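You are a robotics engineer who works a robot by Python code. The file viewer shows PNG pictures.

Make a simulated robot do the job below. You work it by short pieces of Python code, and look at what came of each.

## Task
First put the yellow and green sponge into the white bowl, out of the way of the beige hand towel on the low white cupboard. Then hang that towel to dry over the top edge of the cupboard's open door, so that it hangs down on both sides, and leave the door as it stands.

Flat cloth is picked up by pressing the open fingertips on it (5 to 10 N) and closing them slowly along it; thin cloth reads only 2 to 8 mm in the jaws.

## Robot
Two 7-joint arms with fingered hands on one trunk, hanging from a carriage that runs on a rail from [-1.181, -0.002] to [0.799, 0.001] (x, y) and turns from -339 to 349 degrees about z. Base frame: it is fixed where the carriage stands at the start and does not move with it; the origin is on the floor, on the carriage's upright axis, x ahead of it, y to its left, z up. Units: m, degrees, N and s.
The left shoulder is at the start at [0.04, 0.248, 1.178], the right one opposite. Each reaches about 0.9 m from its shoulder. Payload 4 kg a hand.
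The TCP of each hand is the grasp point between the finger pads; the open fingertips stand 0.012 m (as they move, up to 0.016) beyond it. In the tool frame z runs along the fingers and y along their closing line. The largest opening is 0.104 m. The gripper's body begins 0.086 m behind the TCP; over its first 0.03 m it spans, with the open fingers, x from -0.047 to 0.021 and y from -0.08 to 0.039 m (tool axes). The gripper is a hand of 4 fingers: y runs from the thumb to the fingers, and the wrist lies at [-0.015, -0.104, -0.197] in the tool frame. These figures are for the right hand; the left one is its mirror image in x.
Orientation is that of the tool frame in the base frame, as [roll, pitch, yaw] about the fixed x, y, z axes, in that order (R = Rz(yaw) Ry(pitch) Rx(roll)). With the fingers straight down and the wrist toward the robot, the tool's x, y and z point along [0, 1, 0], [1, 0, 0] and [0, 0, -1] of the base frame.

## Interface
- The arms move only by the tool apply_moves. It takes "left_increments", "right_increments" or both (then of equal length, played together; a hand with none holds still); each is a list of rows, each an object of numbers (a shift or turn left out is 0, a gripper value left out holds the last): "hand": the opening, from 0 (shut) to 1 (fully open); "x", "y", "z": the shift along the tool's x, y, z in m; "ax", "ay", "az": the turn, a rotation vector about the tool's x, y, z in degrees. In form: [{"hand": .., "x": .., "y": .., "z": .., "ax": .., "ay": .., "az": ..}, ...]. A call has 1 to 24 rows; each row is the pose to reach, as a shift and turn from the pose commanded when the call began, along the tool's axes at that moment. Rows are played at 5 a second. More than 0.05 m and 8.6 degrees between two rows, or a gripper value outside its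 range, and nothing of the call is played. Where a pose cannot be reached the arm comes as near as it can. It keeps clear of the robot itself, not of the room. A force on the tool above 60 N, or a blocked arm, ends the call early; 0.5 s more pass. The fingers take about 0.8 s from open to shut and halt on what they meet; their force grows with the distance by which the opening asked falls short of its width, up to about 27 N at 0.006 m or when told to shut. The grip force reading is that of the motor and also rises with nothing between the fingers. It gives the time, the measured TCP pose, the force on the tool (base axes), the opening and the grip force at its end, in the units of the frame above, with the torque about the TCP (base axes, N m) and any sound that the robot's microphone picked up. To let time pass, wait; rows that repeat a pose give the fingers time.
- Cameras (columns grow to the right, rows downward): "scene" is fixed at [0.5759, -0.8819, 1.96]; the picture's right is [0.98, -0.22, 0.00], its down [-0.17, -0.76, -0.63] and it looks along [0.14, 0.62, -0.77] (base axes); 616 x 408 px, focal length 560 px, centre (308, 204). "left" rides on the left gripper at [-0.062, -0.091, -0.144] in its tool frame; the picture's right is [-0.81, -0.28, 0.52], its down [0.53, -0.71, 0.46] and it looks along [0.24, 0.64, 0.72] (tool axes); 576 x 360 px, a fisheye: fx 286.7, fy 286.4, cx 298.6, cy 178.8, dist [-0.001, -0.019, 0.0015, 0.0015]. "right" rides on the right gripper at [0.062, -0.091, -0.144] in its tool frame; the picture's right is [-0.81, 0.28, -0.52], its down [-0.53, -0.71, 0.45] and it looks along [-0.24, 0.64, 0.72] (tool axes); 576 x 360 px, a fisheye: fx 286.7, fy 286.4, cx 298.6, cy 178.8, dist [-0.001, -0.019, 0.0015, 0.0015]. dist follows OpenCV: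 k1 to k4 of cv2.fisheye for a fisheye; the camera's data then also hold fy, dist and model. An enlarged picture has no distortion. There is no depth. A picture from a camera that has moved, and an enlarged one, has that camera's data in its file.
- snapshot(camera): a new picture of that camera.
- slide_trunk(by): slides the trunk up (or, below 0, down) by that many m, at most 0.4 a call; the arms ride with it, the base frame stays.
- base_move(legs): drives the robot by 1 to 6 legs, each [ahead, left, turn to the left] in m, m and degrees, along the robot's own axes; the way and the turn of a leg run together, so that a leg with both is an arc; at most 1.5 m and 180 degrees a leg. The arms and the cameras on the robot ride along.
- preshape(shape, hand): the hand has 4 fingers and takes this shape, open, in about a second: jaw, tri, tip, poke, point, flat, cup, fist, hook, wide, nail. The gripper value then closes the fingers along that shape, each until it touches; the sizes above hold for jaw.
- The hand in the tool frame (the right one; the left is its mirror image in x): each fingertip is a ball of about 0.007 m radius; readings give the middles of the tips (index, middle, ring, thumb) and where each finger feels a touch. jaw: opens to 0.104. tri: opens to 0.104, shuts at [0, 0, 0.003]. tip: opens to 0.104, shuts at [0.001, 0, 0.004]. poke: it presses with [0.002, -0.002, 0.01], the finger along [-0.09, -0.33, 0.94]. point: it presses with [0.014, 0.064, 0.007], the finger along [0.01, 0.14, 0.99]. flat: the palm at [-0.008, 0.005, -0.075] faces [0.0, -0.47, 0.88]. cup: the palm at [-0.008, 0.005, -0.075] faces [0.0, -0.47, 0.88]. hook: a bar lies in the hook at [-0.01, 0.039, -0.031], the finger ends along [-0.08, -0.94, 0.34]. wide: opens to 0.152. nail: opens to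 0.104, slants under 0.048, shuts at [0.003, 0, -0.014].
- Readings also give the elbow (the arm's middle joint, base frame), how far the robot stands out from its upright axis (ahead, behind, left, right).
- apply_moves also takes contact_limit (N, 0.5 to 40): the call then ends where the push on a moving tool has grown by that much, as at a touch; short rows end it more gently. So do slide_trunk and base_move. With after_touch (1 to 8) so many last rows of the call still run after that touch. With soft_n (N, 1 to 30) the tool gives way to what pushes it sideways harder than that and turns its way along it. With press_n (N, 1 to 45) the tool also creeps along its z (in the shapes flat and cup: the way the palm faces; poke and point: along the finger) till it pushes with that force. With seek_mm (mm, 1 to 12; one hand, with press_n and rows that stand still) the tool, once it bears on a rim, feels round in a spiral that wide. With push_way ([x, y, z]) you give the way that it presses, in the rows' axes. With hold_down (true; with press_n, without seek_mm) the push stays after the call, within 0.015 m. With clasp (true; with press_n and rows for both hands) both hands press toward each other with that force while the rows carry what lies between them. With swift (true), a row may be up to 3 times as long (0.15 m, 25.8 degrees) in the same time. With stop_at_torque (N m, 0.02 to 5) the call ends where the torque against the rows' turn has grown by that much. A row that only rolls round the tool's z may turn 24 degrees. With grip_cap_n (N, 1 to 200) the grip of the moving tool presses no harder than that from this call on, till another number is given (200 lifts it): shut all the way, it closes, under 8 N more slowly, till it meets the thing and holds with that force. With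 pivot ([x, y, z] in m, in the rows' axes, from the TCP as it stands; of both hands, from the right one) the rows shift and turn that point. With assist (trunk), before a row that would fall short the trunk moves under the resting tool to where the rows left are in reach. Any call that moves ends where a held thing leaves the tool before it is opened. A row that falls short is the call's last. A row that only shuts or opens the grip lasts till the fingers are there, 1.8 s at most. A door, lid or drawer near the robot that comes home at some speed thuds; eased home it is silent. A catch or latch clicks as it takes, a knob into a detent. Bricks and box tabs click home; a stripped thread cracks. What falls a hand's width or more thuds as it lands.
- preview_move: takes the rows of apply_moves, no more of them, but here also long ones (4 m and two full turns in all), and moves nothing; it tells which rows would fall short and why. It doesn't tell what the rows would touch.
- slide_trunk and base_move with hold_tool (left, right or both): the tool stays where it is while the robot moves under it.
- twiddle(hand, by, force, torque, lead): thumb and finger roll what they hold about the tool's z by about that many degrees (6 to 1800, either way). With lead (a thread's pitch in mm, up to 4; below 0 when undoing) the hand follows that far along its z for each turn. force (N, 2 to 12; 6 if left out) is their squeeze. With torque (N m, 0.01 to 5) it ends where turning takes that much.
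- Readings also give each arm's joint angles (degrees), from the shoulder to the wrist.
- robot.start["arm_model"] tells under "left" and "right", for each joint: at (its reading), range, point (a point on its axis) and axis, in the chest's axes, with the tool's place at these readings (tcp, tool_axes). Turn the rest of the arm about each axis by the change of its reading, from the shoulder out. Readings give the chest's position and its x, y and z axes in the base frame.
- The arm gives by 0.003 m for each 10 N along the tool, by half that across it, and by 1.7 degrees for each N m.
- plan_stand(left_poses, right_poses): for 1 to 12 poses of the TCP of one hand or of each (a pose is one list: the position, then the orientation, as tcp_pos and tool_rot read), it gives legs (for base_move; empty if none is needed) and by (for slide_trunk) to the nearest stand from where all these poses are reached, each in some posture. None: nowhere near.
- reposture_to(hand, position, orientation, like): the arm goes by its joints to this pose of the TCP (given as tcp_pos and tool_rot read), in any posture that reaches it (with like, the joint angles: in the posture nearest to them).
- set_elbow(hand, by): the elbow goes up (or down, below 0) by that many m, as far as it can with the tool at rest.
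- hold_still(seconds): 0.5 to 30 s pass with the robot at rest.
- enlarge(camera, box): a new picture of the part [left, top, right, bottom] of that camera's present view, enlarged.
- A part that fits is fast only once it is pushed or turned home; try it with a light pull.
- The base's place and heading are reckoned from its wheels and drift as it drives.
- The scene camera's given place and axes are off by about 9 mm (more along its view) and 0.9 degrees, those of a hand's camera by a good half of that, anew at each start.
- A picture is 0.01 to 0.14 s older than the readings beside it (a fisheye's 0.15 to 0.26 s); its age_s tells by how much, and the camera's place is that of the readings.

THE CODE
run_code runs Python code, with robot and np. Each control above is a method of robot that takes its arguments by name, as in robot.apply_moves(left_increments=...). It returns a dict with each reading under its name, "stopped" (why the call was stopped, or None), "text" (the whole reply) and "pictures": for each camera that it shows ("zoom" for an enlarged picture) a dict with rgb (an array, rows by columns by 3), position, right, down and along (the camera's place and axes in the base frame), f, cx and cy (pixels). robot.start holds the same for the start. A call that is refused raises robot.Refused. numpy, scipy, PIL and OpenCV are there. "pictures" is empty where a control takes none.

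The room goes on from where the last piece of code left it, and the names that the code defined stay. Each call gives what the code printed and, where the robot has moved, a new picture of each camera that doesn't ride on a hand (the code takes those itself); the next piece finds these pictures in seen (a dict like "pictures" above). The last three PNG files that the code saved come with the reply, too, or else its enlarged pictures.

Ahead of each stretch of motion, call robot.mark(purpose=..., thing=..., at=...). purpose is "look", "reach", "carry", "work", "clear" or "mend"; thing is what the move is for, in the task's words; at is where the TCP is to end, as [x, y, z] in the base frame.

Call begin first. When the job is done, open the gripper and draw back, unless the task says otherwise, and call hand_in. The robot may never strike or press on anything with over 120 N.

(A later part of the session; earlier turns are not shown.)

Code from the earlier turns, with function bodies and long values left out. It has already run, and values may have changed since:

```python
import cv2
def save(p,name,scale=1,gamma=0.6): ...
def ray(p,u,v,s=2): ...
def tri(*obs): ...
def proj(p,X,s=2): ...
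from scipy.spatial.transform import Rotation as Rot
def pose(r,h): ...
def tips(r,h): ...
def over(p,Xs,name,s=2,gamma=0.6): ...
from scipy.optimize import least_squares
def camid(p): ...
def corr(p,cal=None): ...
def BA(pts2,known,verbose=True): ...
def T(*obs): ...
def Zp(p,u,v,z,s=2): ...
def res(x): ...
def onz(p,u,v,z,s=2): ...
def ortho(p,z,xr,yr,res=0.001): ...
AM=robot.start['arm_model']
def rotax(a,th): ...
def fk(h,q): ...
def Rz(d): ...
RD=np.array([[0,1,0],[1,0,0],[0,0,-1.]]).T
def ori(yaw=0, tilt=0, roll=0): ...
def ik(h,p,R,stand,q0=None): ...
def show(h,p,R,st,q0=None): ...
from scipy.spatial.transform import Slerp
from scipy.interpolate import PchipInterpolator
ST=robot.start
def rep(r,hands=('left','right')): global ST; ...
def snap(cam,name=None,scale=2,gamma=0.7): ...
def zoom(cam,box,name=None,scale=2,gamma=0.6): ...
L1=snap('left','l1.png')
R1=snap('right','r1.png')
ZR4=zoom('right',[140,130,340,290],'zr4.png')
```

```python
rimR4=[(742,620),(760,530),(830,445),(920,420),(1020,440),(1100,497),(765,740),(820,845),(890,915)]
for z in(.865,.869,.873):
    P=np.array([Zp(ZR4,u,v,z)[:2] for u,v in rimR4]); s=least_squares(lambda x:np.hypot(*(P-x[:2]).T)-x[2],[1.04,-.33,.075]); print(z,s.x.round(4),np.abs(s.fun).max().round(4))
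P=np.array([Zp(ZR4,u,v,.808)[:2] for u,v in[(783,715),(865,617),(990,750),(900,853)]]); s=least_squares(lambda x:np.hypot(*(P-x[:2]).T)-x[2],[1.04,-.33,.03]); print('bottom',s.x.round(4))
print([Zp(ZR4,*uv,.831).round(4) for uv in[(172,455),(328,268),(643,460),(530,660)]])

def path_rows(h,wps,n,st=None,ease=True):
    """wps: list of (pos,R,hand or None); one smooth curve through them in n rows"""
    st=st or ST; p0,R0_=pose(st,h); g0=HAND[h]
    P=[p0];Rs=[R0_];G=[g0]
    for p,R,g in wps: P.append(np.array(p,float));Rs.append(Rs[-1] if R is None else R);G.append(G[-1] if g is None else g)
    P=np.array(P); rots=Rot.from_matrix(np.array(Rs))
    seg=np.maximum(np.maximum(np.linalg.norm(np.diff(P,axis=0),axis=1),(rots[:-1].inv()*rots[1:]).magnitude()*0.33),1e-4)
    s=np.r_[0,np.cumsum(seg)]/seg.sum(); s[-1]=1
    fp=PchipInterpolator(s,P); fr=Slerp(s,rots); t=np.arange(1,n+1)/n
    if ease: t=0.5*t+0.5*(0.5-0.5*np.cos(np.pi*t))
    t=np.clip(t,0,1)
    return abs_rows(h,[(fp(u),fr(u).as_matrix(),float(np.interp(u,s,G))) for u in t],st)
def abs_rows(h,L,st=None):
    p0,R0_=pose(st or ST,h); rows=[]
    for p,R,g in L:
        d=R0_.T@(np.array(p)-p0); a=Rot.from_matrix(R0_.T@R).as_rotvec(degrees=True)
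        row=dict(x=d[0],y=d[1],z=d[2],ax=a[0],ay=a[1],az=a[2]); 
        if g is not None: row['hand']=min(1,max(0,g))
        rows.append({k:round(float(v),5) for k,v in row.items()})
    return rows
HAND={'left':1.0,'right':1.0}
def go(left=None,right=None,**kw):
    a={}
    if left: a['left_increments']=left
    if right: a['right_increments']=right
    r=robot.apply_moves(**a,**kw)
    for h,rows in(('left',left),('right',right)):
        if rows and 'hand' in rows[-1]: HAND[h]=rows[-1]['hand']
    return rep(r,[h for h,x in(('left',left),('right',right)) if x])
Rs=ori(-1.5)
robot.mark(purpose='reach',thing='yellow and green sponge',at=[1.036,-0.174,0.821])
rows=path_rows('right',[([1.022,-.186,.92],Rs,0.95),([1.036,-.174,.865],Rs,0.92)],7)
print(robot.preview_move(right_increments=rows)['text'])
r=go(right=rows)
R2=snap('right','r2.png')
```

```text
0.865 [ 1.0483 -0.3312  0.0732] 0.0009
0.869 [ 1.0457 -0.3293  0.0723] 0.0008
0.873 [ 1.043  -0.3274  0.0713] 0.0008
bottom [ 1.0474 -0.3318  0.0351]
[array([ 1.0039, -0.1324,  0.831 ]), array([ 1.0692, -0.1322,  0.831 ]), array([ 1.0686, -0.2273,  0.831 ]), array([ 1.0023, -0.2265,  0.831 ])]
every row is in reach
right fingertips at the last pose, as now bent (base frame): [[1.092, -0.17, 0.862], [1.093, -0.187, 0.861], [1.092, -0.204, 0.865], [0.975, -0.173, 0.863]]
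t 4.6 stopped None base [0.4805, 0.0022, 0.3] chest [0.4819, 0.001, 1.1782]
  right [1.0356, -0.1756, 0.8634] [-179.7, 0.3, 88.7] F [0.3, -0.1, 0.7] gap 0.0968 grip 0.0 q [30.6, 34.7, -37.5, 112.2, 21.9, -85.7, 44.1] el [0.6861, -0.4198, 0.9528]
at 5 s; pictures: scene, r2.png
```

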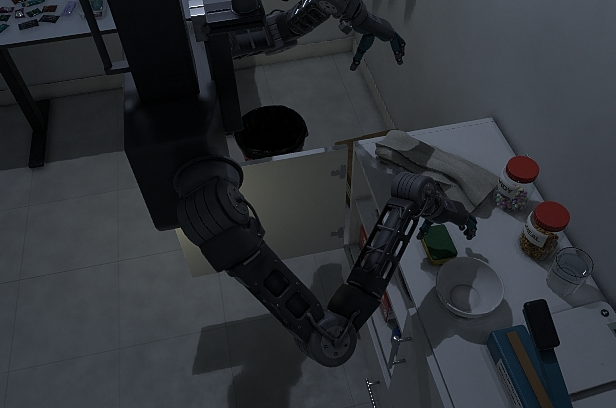

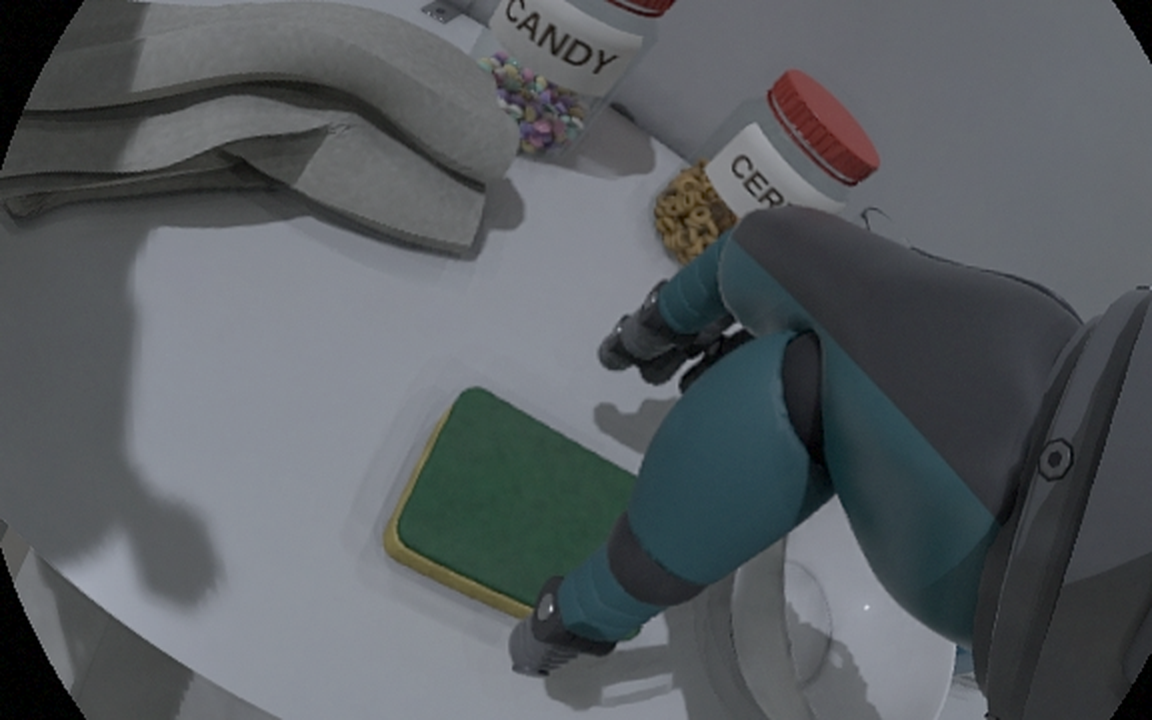

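```python
print(T((R2,392,542),(ZR4,172,455)),T((R2,469,379),(ZR4,328,268)))
print([Zp(R2,*uv,.831).round(4) for uv in[(392,542),(469,379),(637,477),(533,606)]])
ZR5=zoom('right',[20,0,290,150],'zr5.png')
print(ST['text'])
```

```text
(array([ 0.9924, -0.1332,  0.8481]), [0.004, 0.004]) (array([ 1.0644, -0.1325,  0.8319]), [0.0035, 0.0035])
[array([ 0.9934, -0.1328,  0.831 ]), array([ 1.0609, -0.1323,  0.831 ]), array([ 1.0602, -0.2095,  0.831 ]), array([ 0.9945, -0.1841,  0.831 ])]
t: 4.6
left_tcp_pos: [0.963, 0.1935, 1.0971]
left_tool_rot: [-180.0, 0.0, 90.3]
left_ft_force: [0.3, 0.7, -0.5]
left_ft_torque: [-0.04, 0.01, 0.0]
left_finger_gap: 0.1038
left_grip_force: 0.0
left_shape: jaw
left_fingertips: [[-0.0061, 0.0578, 0.0028], [0.0109, 0.0593, 0.0038], [0.0272, 0.0601, -0.0002], [-0.0002, -0.0585, 0.0024]]
left_joint angles: [55.6, 38.9, -30.0, 126.9, 48.3, -115.2, 49.5]
left_elbow: [0.7536, 0.4422, 1.0538]
right_tcp_pos: [1.0356, -0.1756, 0.8634]
right_tool_rot: [-179.7, 0.3, 88.7]
right_ft_force: [0.3, -0.1, 0.7]
right_ft_torque: [0.02, 0.0, 0.03]
right_finger_gap: 0.0968
right_grip_force: 0.0
right_shape: jaw
right_fingertips: [[0.0055, 0.051, 0.0052], [-0.011, 0.0547, 0.0033], [-0.0275, 0.0556, 0.0003], [-0.0004, -0.0561, 0.0034]]
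right_joint angles: [30.6, 34.7, -37.5, 112.2, 21.9, -85.7, 44.1]
right_elbow: [0.6861, -0.4198, 0.9528]
right joints allow a turn about the tool's z of: [50.0, -210.0]
trunk travel left (down, up): [-0.3, 0.463]
robot x, y, heading: [0.4805, 0.0022, 0.3]
stands out: [0.628, 0.094, 0.519, 0.498]
chest position: [0.4819, 0.001, 1.1782]
chest axes: [[1.0, 0.0027, 0.0001], [-0.0027, 1.0, 0.0], [-0.0001, 0.0, 1.0]]
at 5 s; pictures: zr5.png
```

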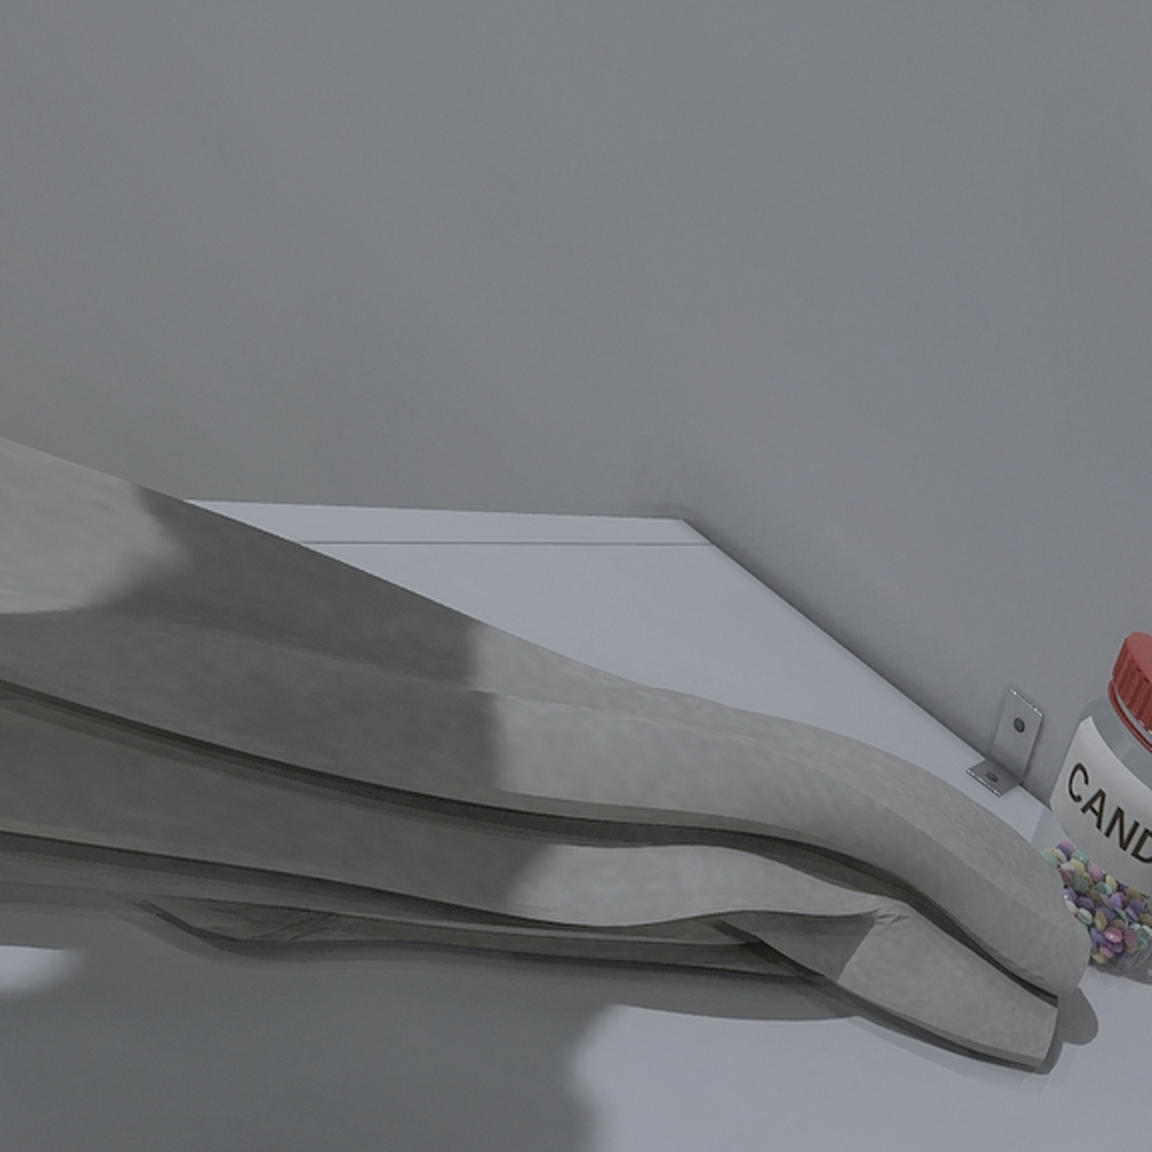

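```python
robot.mark(purpose='reach',thing='yellow and green sponge',at=[1.028,-0.174,0.821])
rows=path_rows('right',[([1.029,-.174,.845],Rs,0.9),([1.028,-.174,.821],Rs,0.86)],4)
r=go(right=rows)
r=go(right=[{'hand':0.5}],grip_cap_n=8)
print(r['text'])
R3=snap('right','r3.png')
```

```text
t 5.9 stopped None base [0.4805, 0.0022, 0.3] chest [0.4819, 0.0009, 1.1777]
  right [1.026, -0.1725, 0.821] [179.7, -0.1, 88.2] F [-0.5, -0.2, -0.4] gap 0.0887 grip 0.0 q [26.7, 35.5, -39.9, 111.3, 18.2, -80.3, 47.1] el [0.6685, -0.4188, 0.9398]
t 7.7 stopped None base [0.4805, 0.0022, 0.3] chest [0.482, 0.0011, 1.1777]
  right [1.0276, -0.1731, 0.8212] [179.7, -0.1, 88.2] F [0.4, 0.2, 0.1] gap 0.0484 grip 1.4 q [26.8, 35.4, -39.9, 111.1, 18.2, -80.3, 47.0] el [0.6703, -0.4191, 0.9421]
t: 7.7
left_tcp_pos: [0.9631, 0.1936, 1.0971]
left_tool_rot: [-180.0, 0.0, 90.3]
left_ft_force: [0.2, 0.4, -1.0]
left_mean force: [-0.02, 0.03, 0.05]
left_ft_torque: [-0.02, -0.02, 0.01]
left_finger_gap: 0.1038
left_grip_force: 0.1
left_shape: jaw
left_fingertips: [[-0.0061, 0.0578, 0.0028], [0.0109, 0.0593, 0.0038], [0.0272, 0.0601, -0.0002], [-0.0002, -0.0585, 0.0024]]
left_joint angles: [55.7, 38.9, -30.0, 126.8, 48.3, -115.2, 49.5]
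left_elbow: [0.7536, 0.4422, 1.0538]
right_tcp_pos: [1.0276, -0.1731, 0.8212]
right_tool_rot: [179.7, -0.1, 88.2]
right_ft_force: [0.4, 0.2, 0.1]
right_mean force: [0.25, -0.15, 0.12]
right_ft_torque: [0.0, 0.0, -0.01]
right_finger_gap: 0.0484
right_grip_force: 1.4
right_shape: jaw
right_fingertips: [[0.0065, 0.0307, 0.004], [-0.0106, 0.0294, 0.0039], [-0.0281, 0.0283, 0.0014], [0.0009, -0.0333, 0.0029]]
right_joint angles: [26.8, 35.4, -39.9, 111.1, 18.2, -80.3, 47.0]
right_elbow: [0.6703, -0.4191, 0.9421]
right joints allow a turn about the tool's z of: [60.0, -210.0]
trunk travel left (down, up): [-0.3, 0.463]
robot x, y, heading: [0.4805, 0.0022, 0.3]
stands out: [0.609, 0.094, 0.519, 0.5]
chest position: [0.482, 0.0011, 1.1777]
chest axes: [[1.0, 0.0027, 0.0001], [-0.0027, 1.0, 0.0001], [-0.0001, -0.0001, 1.0]]
at 8 s; pictures: scene, r3.png
```

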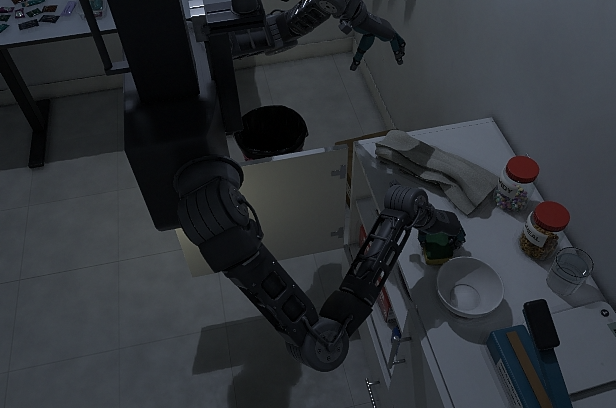

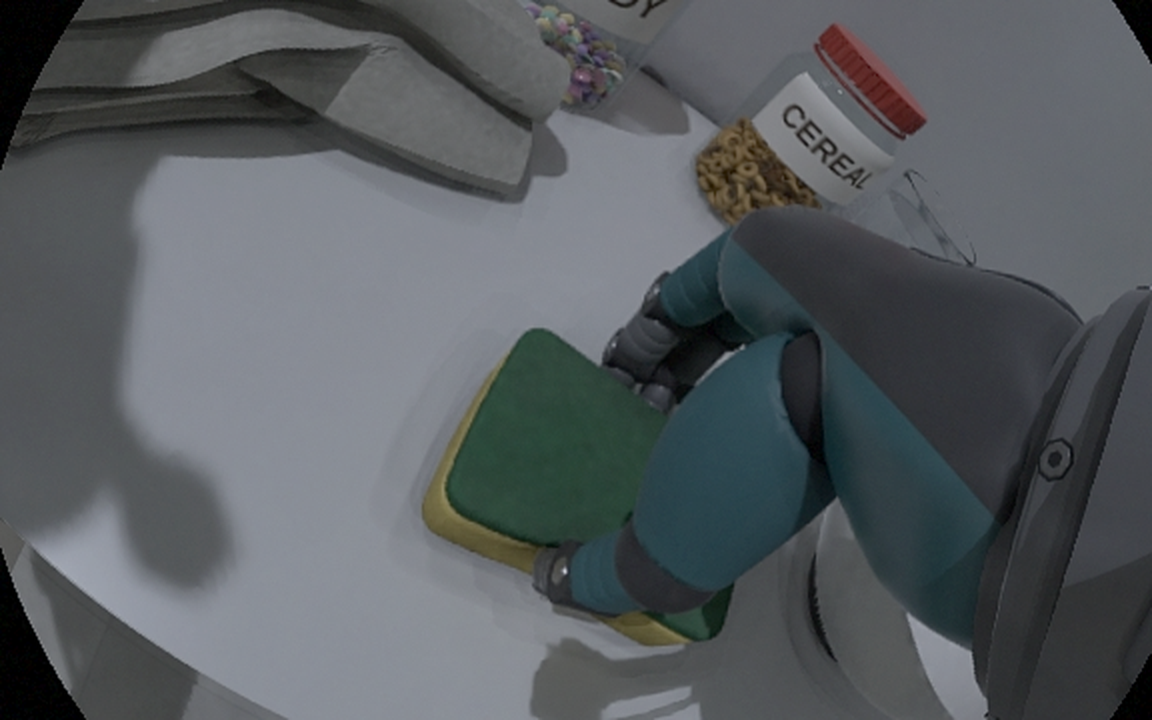

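```python
robot.mark(purpose='carry',thing='yellow and green sponge',at=[1.038,-0.323,0.85])
rows=path_rows('right',[([1.028,-.177,.885],Rs,None),([1.033,-.24,.925],Rs,None),([1.038,-.315,.92],Rs,None),([1.038,-.323,.897],Rs,None)],12)
r=go(right=rows)
R4=snap('right','r4.png'); Z4=zoom('scene',[395,205,555,335],'z4.png')
```

```text
t 10.7 stopped None base [0.4805, 0.0022, 0.3] chest [0.4818, 0.001, 1.1784]
  right [1.0398, -0.322, 0.8963] [-179.8, -0.3, 88.7] F [-0.2, 0.6, 0.5] gap 0.0506 grip 0.2 q [23.5, 51.2, -21.1, 112.1, 39.2, -77.6, 32.6] el [0.6341, -0.4933, 0.9942]
at 11 s; pictures: scene, r4.png, z4.png
```

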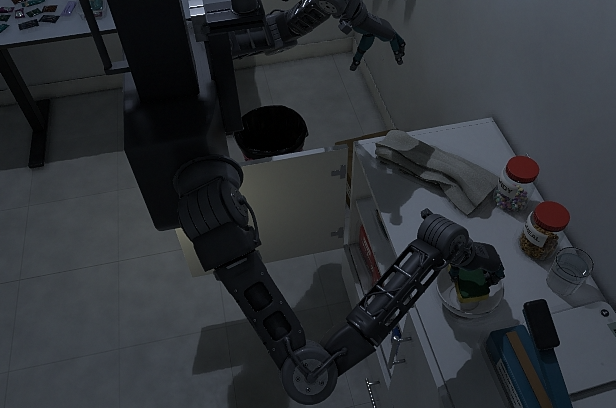

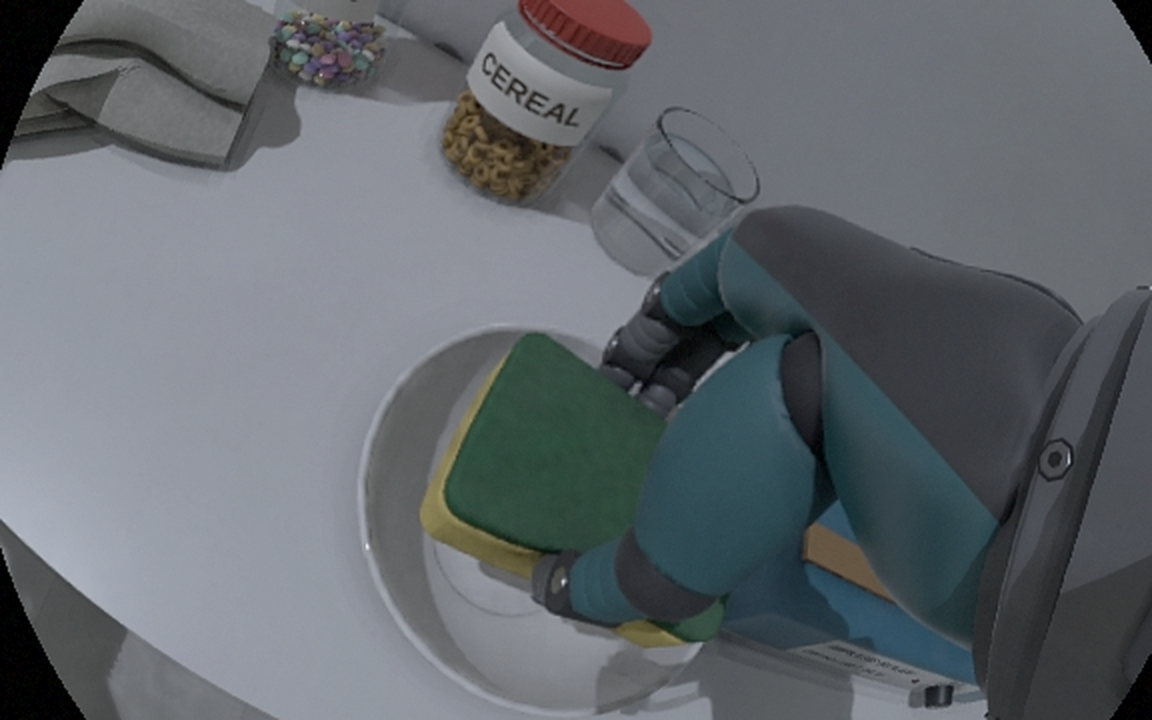

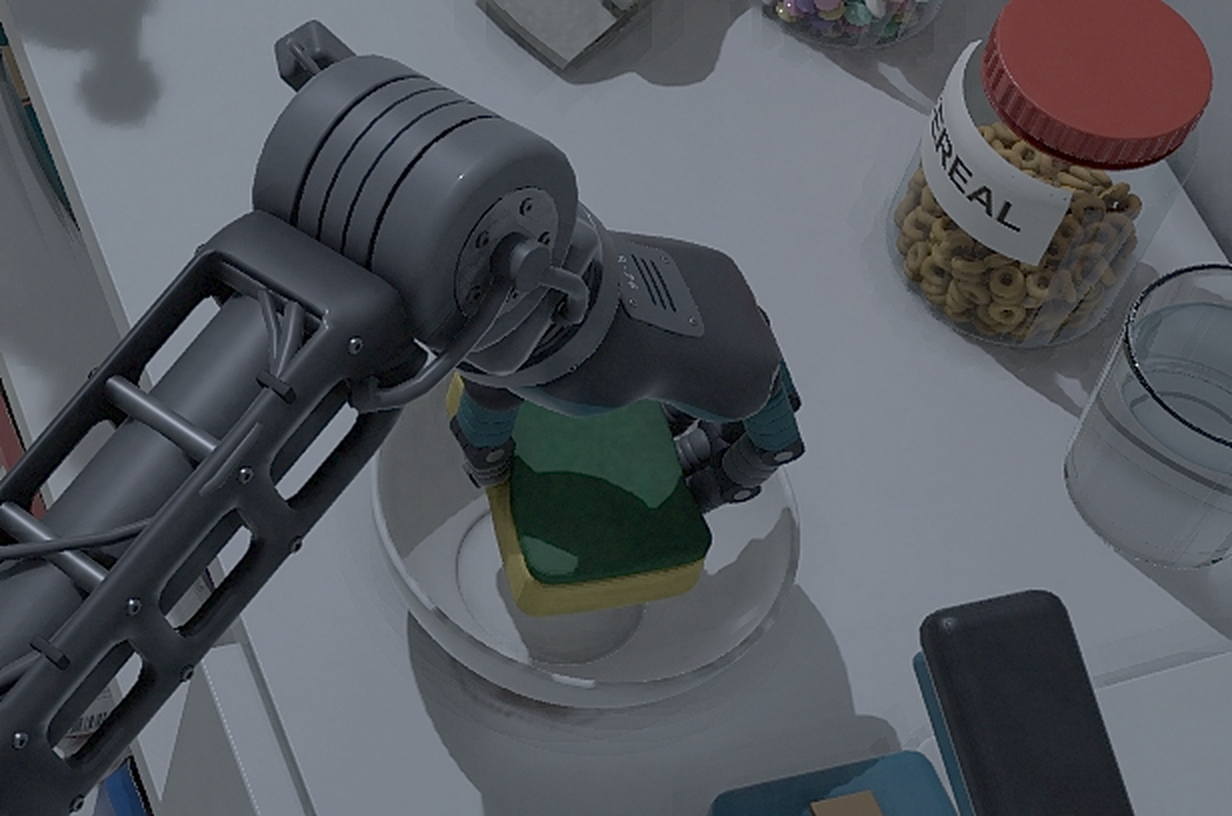

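```python
P=np.array([Zp(R4,u,v,.869)[:2] for u,v in [(363,480),(390,395),(450,340),(510,327),(385,600),(450,675),(560,715),(660,695)]]); s=least_squares(lambda x:np.hypot(*(P-x[:2]).T)-x[2],[1.04,-.33,.075]); print(s.x.round(4),np.abs(s.fun).max())
sp=np.array([Zp(R4,*uv,.907) for uv in[(438,500),(530,325),(722,645)]]); print(sp.round(4),(sp[1]+sp[2])/2)
bc=s.x[:2]
tgt=np.array([bc[0]-0.001,bc[1]+0.005])
print(tgt)
assert np.linalg.norm(tgt-np.array(ST['right_tcp_pos'][:2]))<0.01
robot.mark(purpose='carry',thing='yellow and green sponge',at=[tgt[0],tgt[1],0.846])
rows=abs_rows('right',[([tgt[0],tgt[1],z],Rs,None) for z in(.885,.873,.862,.853,.846)])
r=go(right=rows,contact_limit=2.0)
R5=snap('right','r5.png'); Z5=zoom('scene',[395,205,555,335],'z5.png')
```

```text
[ 1.037  -0.3314  0.0746] 0.001285117887458373
[[ 1.0018 -0.2804  0.907 ]
 [ 1.0661 -0.2833  0.907 ]
 [ 0.9967 -0.3758  0.907 ]] [ 1.03141983 -0.32951642  0.907     ]
[ 1.03600628 -0.32638199]
t 13.2 stopped None base [0.4805, 0.0022, 0.3] chest [0.4819, 0.001, 1.1784]
  right [1.0322, -0.3256, 0.8481] [179.8, 0.3, 88.6] F [0.9, 0.3, 0.4] gap 0.0504 grip 0.1 q [17.9, 51.2, -22.0, 110.8, 35.2, -71.1, 33.1] el [0.6167, -0.4956, 0.9807]
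at 13 s; pictures: scene, r5.png, z5.png
```

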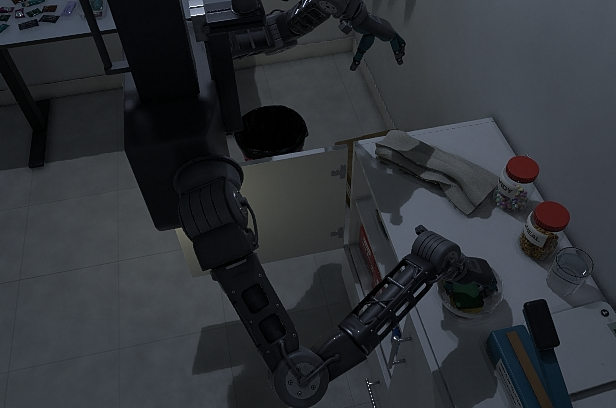

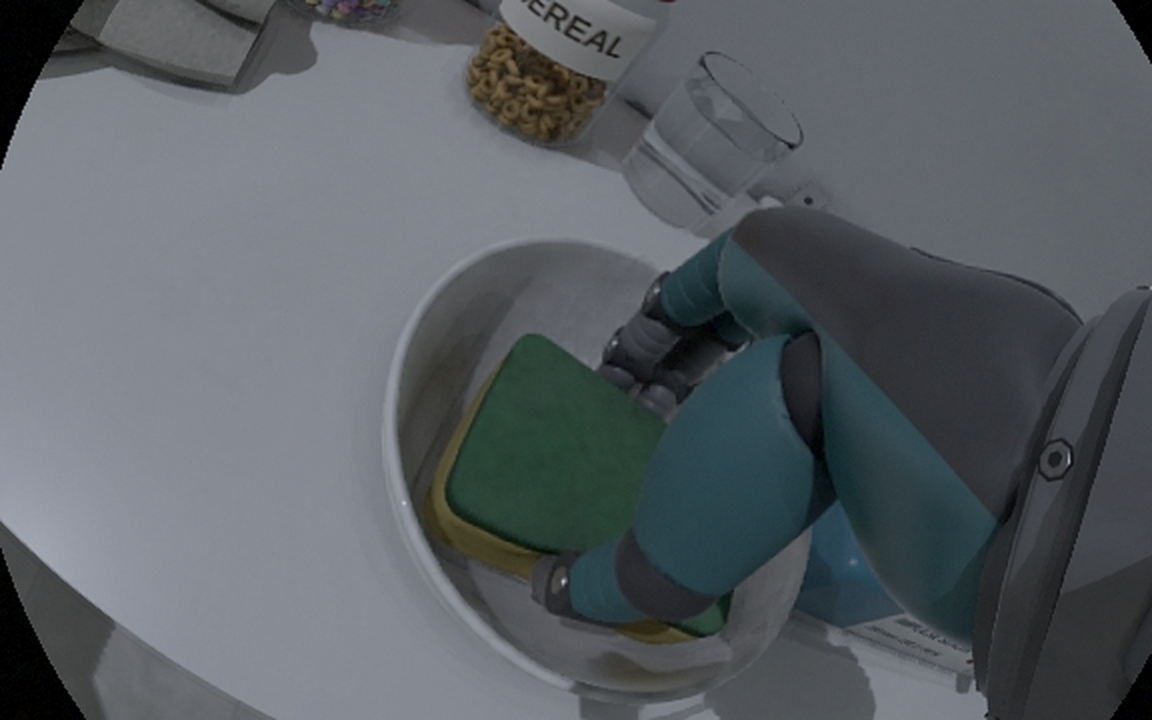

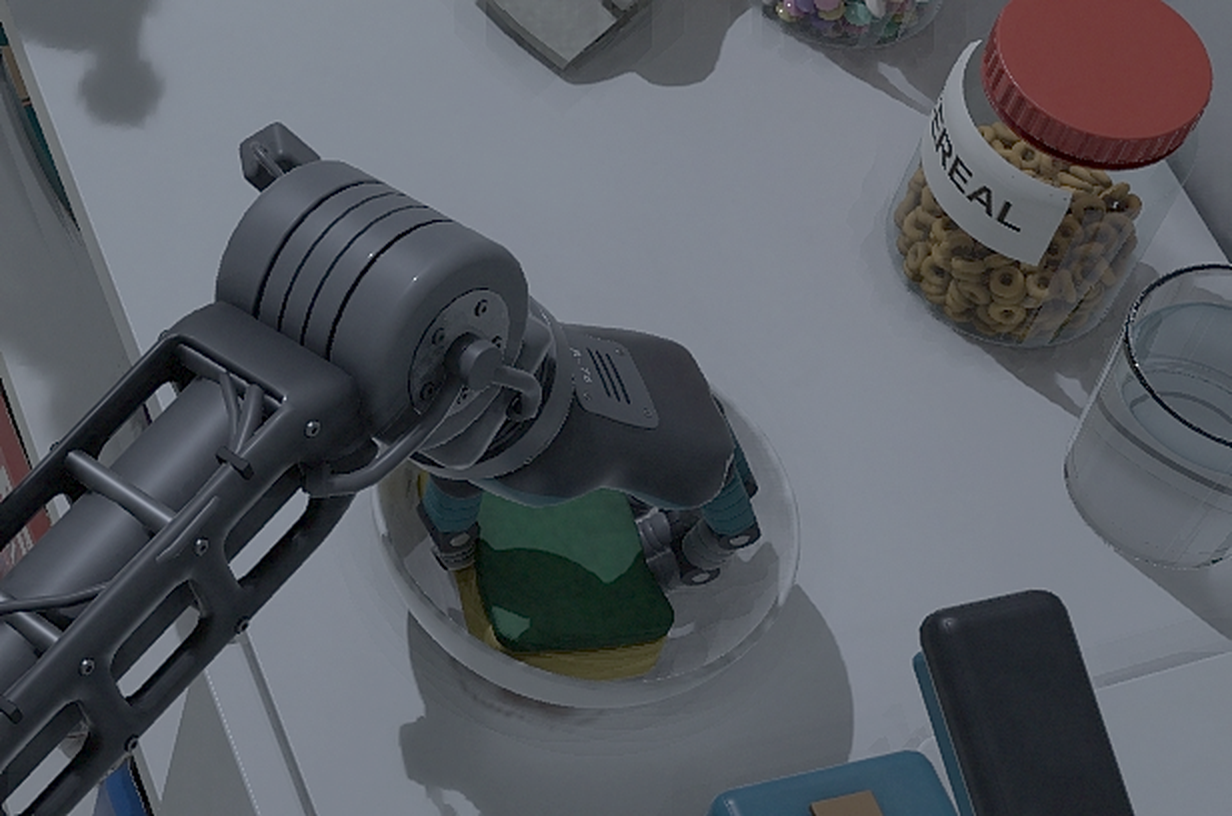

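```python
robot.mark(purpose='clear',thing='yellow and green sponge',at=[1.08,-0.21,0.97])
p,_=pose(ST,'right')
L=[(p+[.002,0,0],Rs,.62),(p+[.003,0,0],Rs,.73),(p+[.003,0,.004],Rs,.75),(p+[.003,0,.022],Rs,.75),(p+[.004,.002,.052],Rs,.75),
   (p+[.012,.02,.088],ori(2),.7),(p+[.026,.055,.112],ori(7),.65),(p+[.04,.092,.121],ori(12),.6),(p+[.048,.116,.122],ori(15),.55)]
r=go(right=abs_rows('right',L))
R6=snap('right','r6.png'); Z6=zoom('scene',[395,205,555,335],'z6.png')
ZR6=zoom('right',[100,60,330,210],'zr6.png')
L6=snap('left'); ZL6=zoom('left',[330,70,520,280])
```

```text
t 15.4 stopped None base [0.4805, 0.0022, 0.3] chest [0.4818, 0.001, 1.1784]
  right [1.0819, -0.2117, 0.9694] [-180.0, -0.2, 104.6] F [-0.4, -1.0, 1.2] gap 0.0577 grip 0.1 q [43.8, 37.1, -30.7, 104.8, 42.9, -86.2, 21.6] el [0.7268, -0.4264, 1.0023]
at 15 s; pictures: scene, r6.png, z6.png, zr6.png
```

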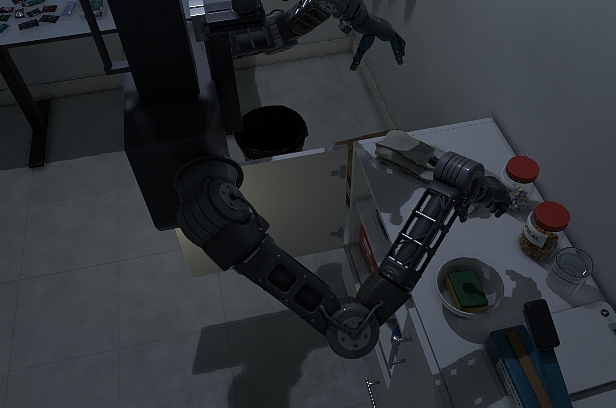

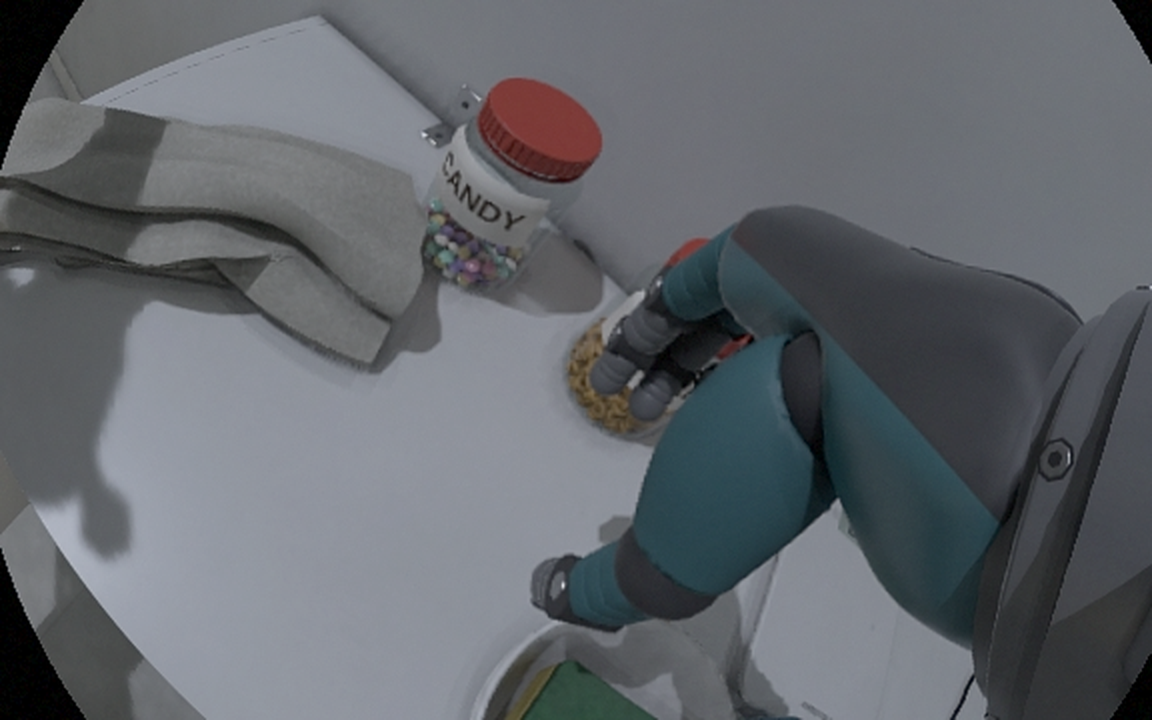

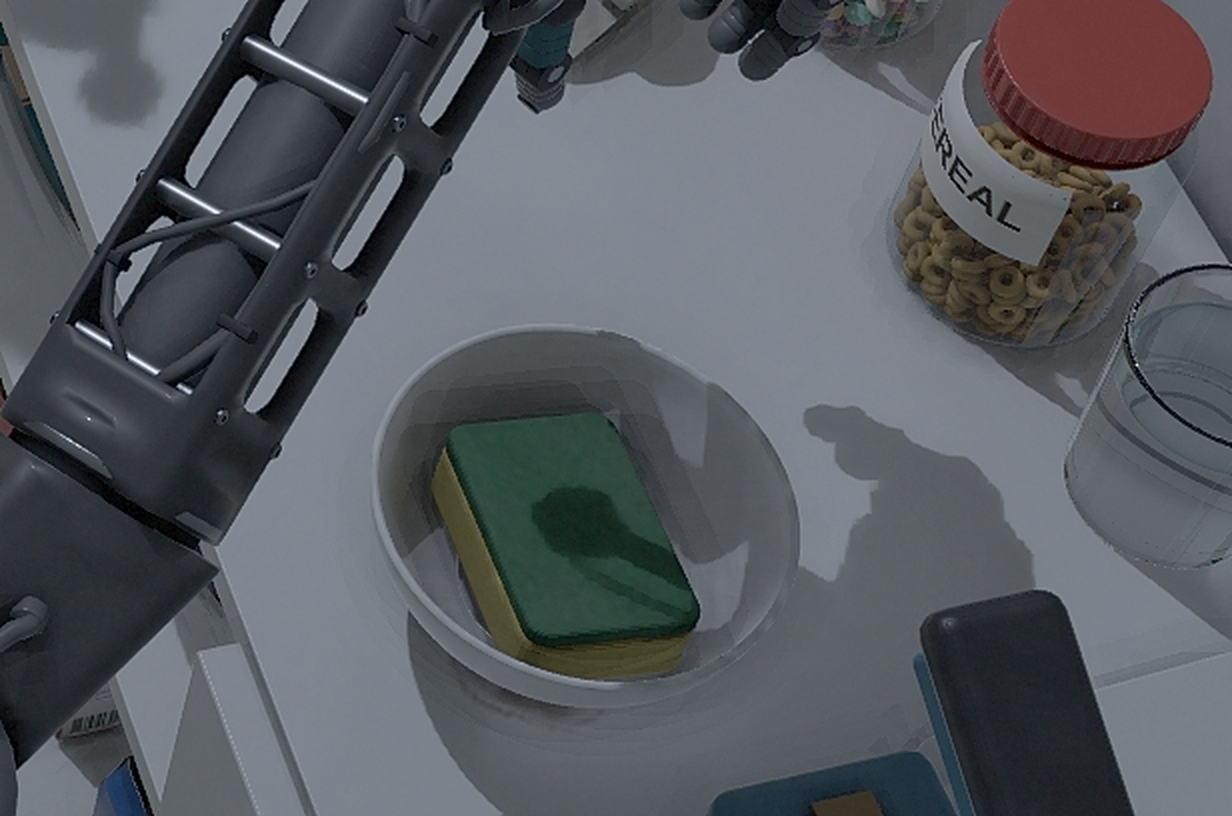

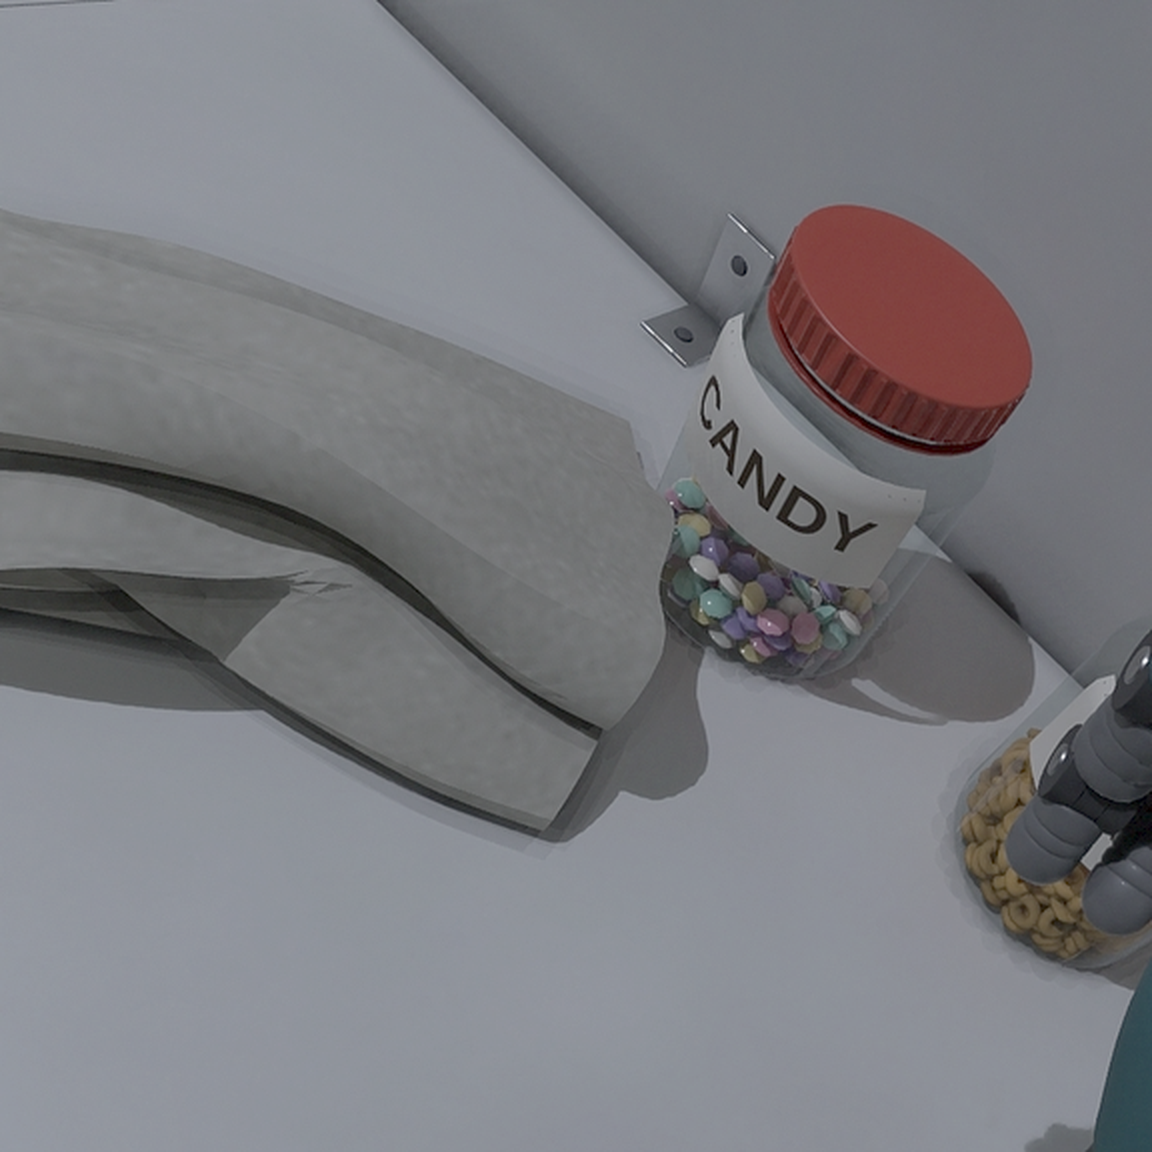

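```python
from scipy import ndimage as ndi
def warp(p,z,X,Y,g):
    p=corr(p); P=np.stack([X,Y,np.zeros_like(X)+z],-1)-p['position']
    c=np.stack([P@p['right'],P@p['down'],P@p['along']],-1)
    u=p['cx']+p['f']*c[...,0]/c[...,2]; v=p['cy']+p['f']*c[...,1]/c[...,2]
    return cv2.remap(g,u.astype(np.float32),v.astype(np.float32),cv2.INTER_LINEAR,borderValue=np.nan)
# close views, tiled
VL=[zoom('left',b) for b in([345,170,465,275],[370,120,480,215],[390,72,495,160])]
VR=[zoom('right',b) for b in([0,40,110,140],[60,50,170,160],[110,70,225,190])]
save(VL[0],'a.png',2,.6); save(VL[1],'b.png',2,.6); save(VR[0],'c.png',2,.6)
```

```text
at 15 s; pictures: a.png, b.png, c.png
```

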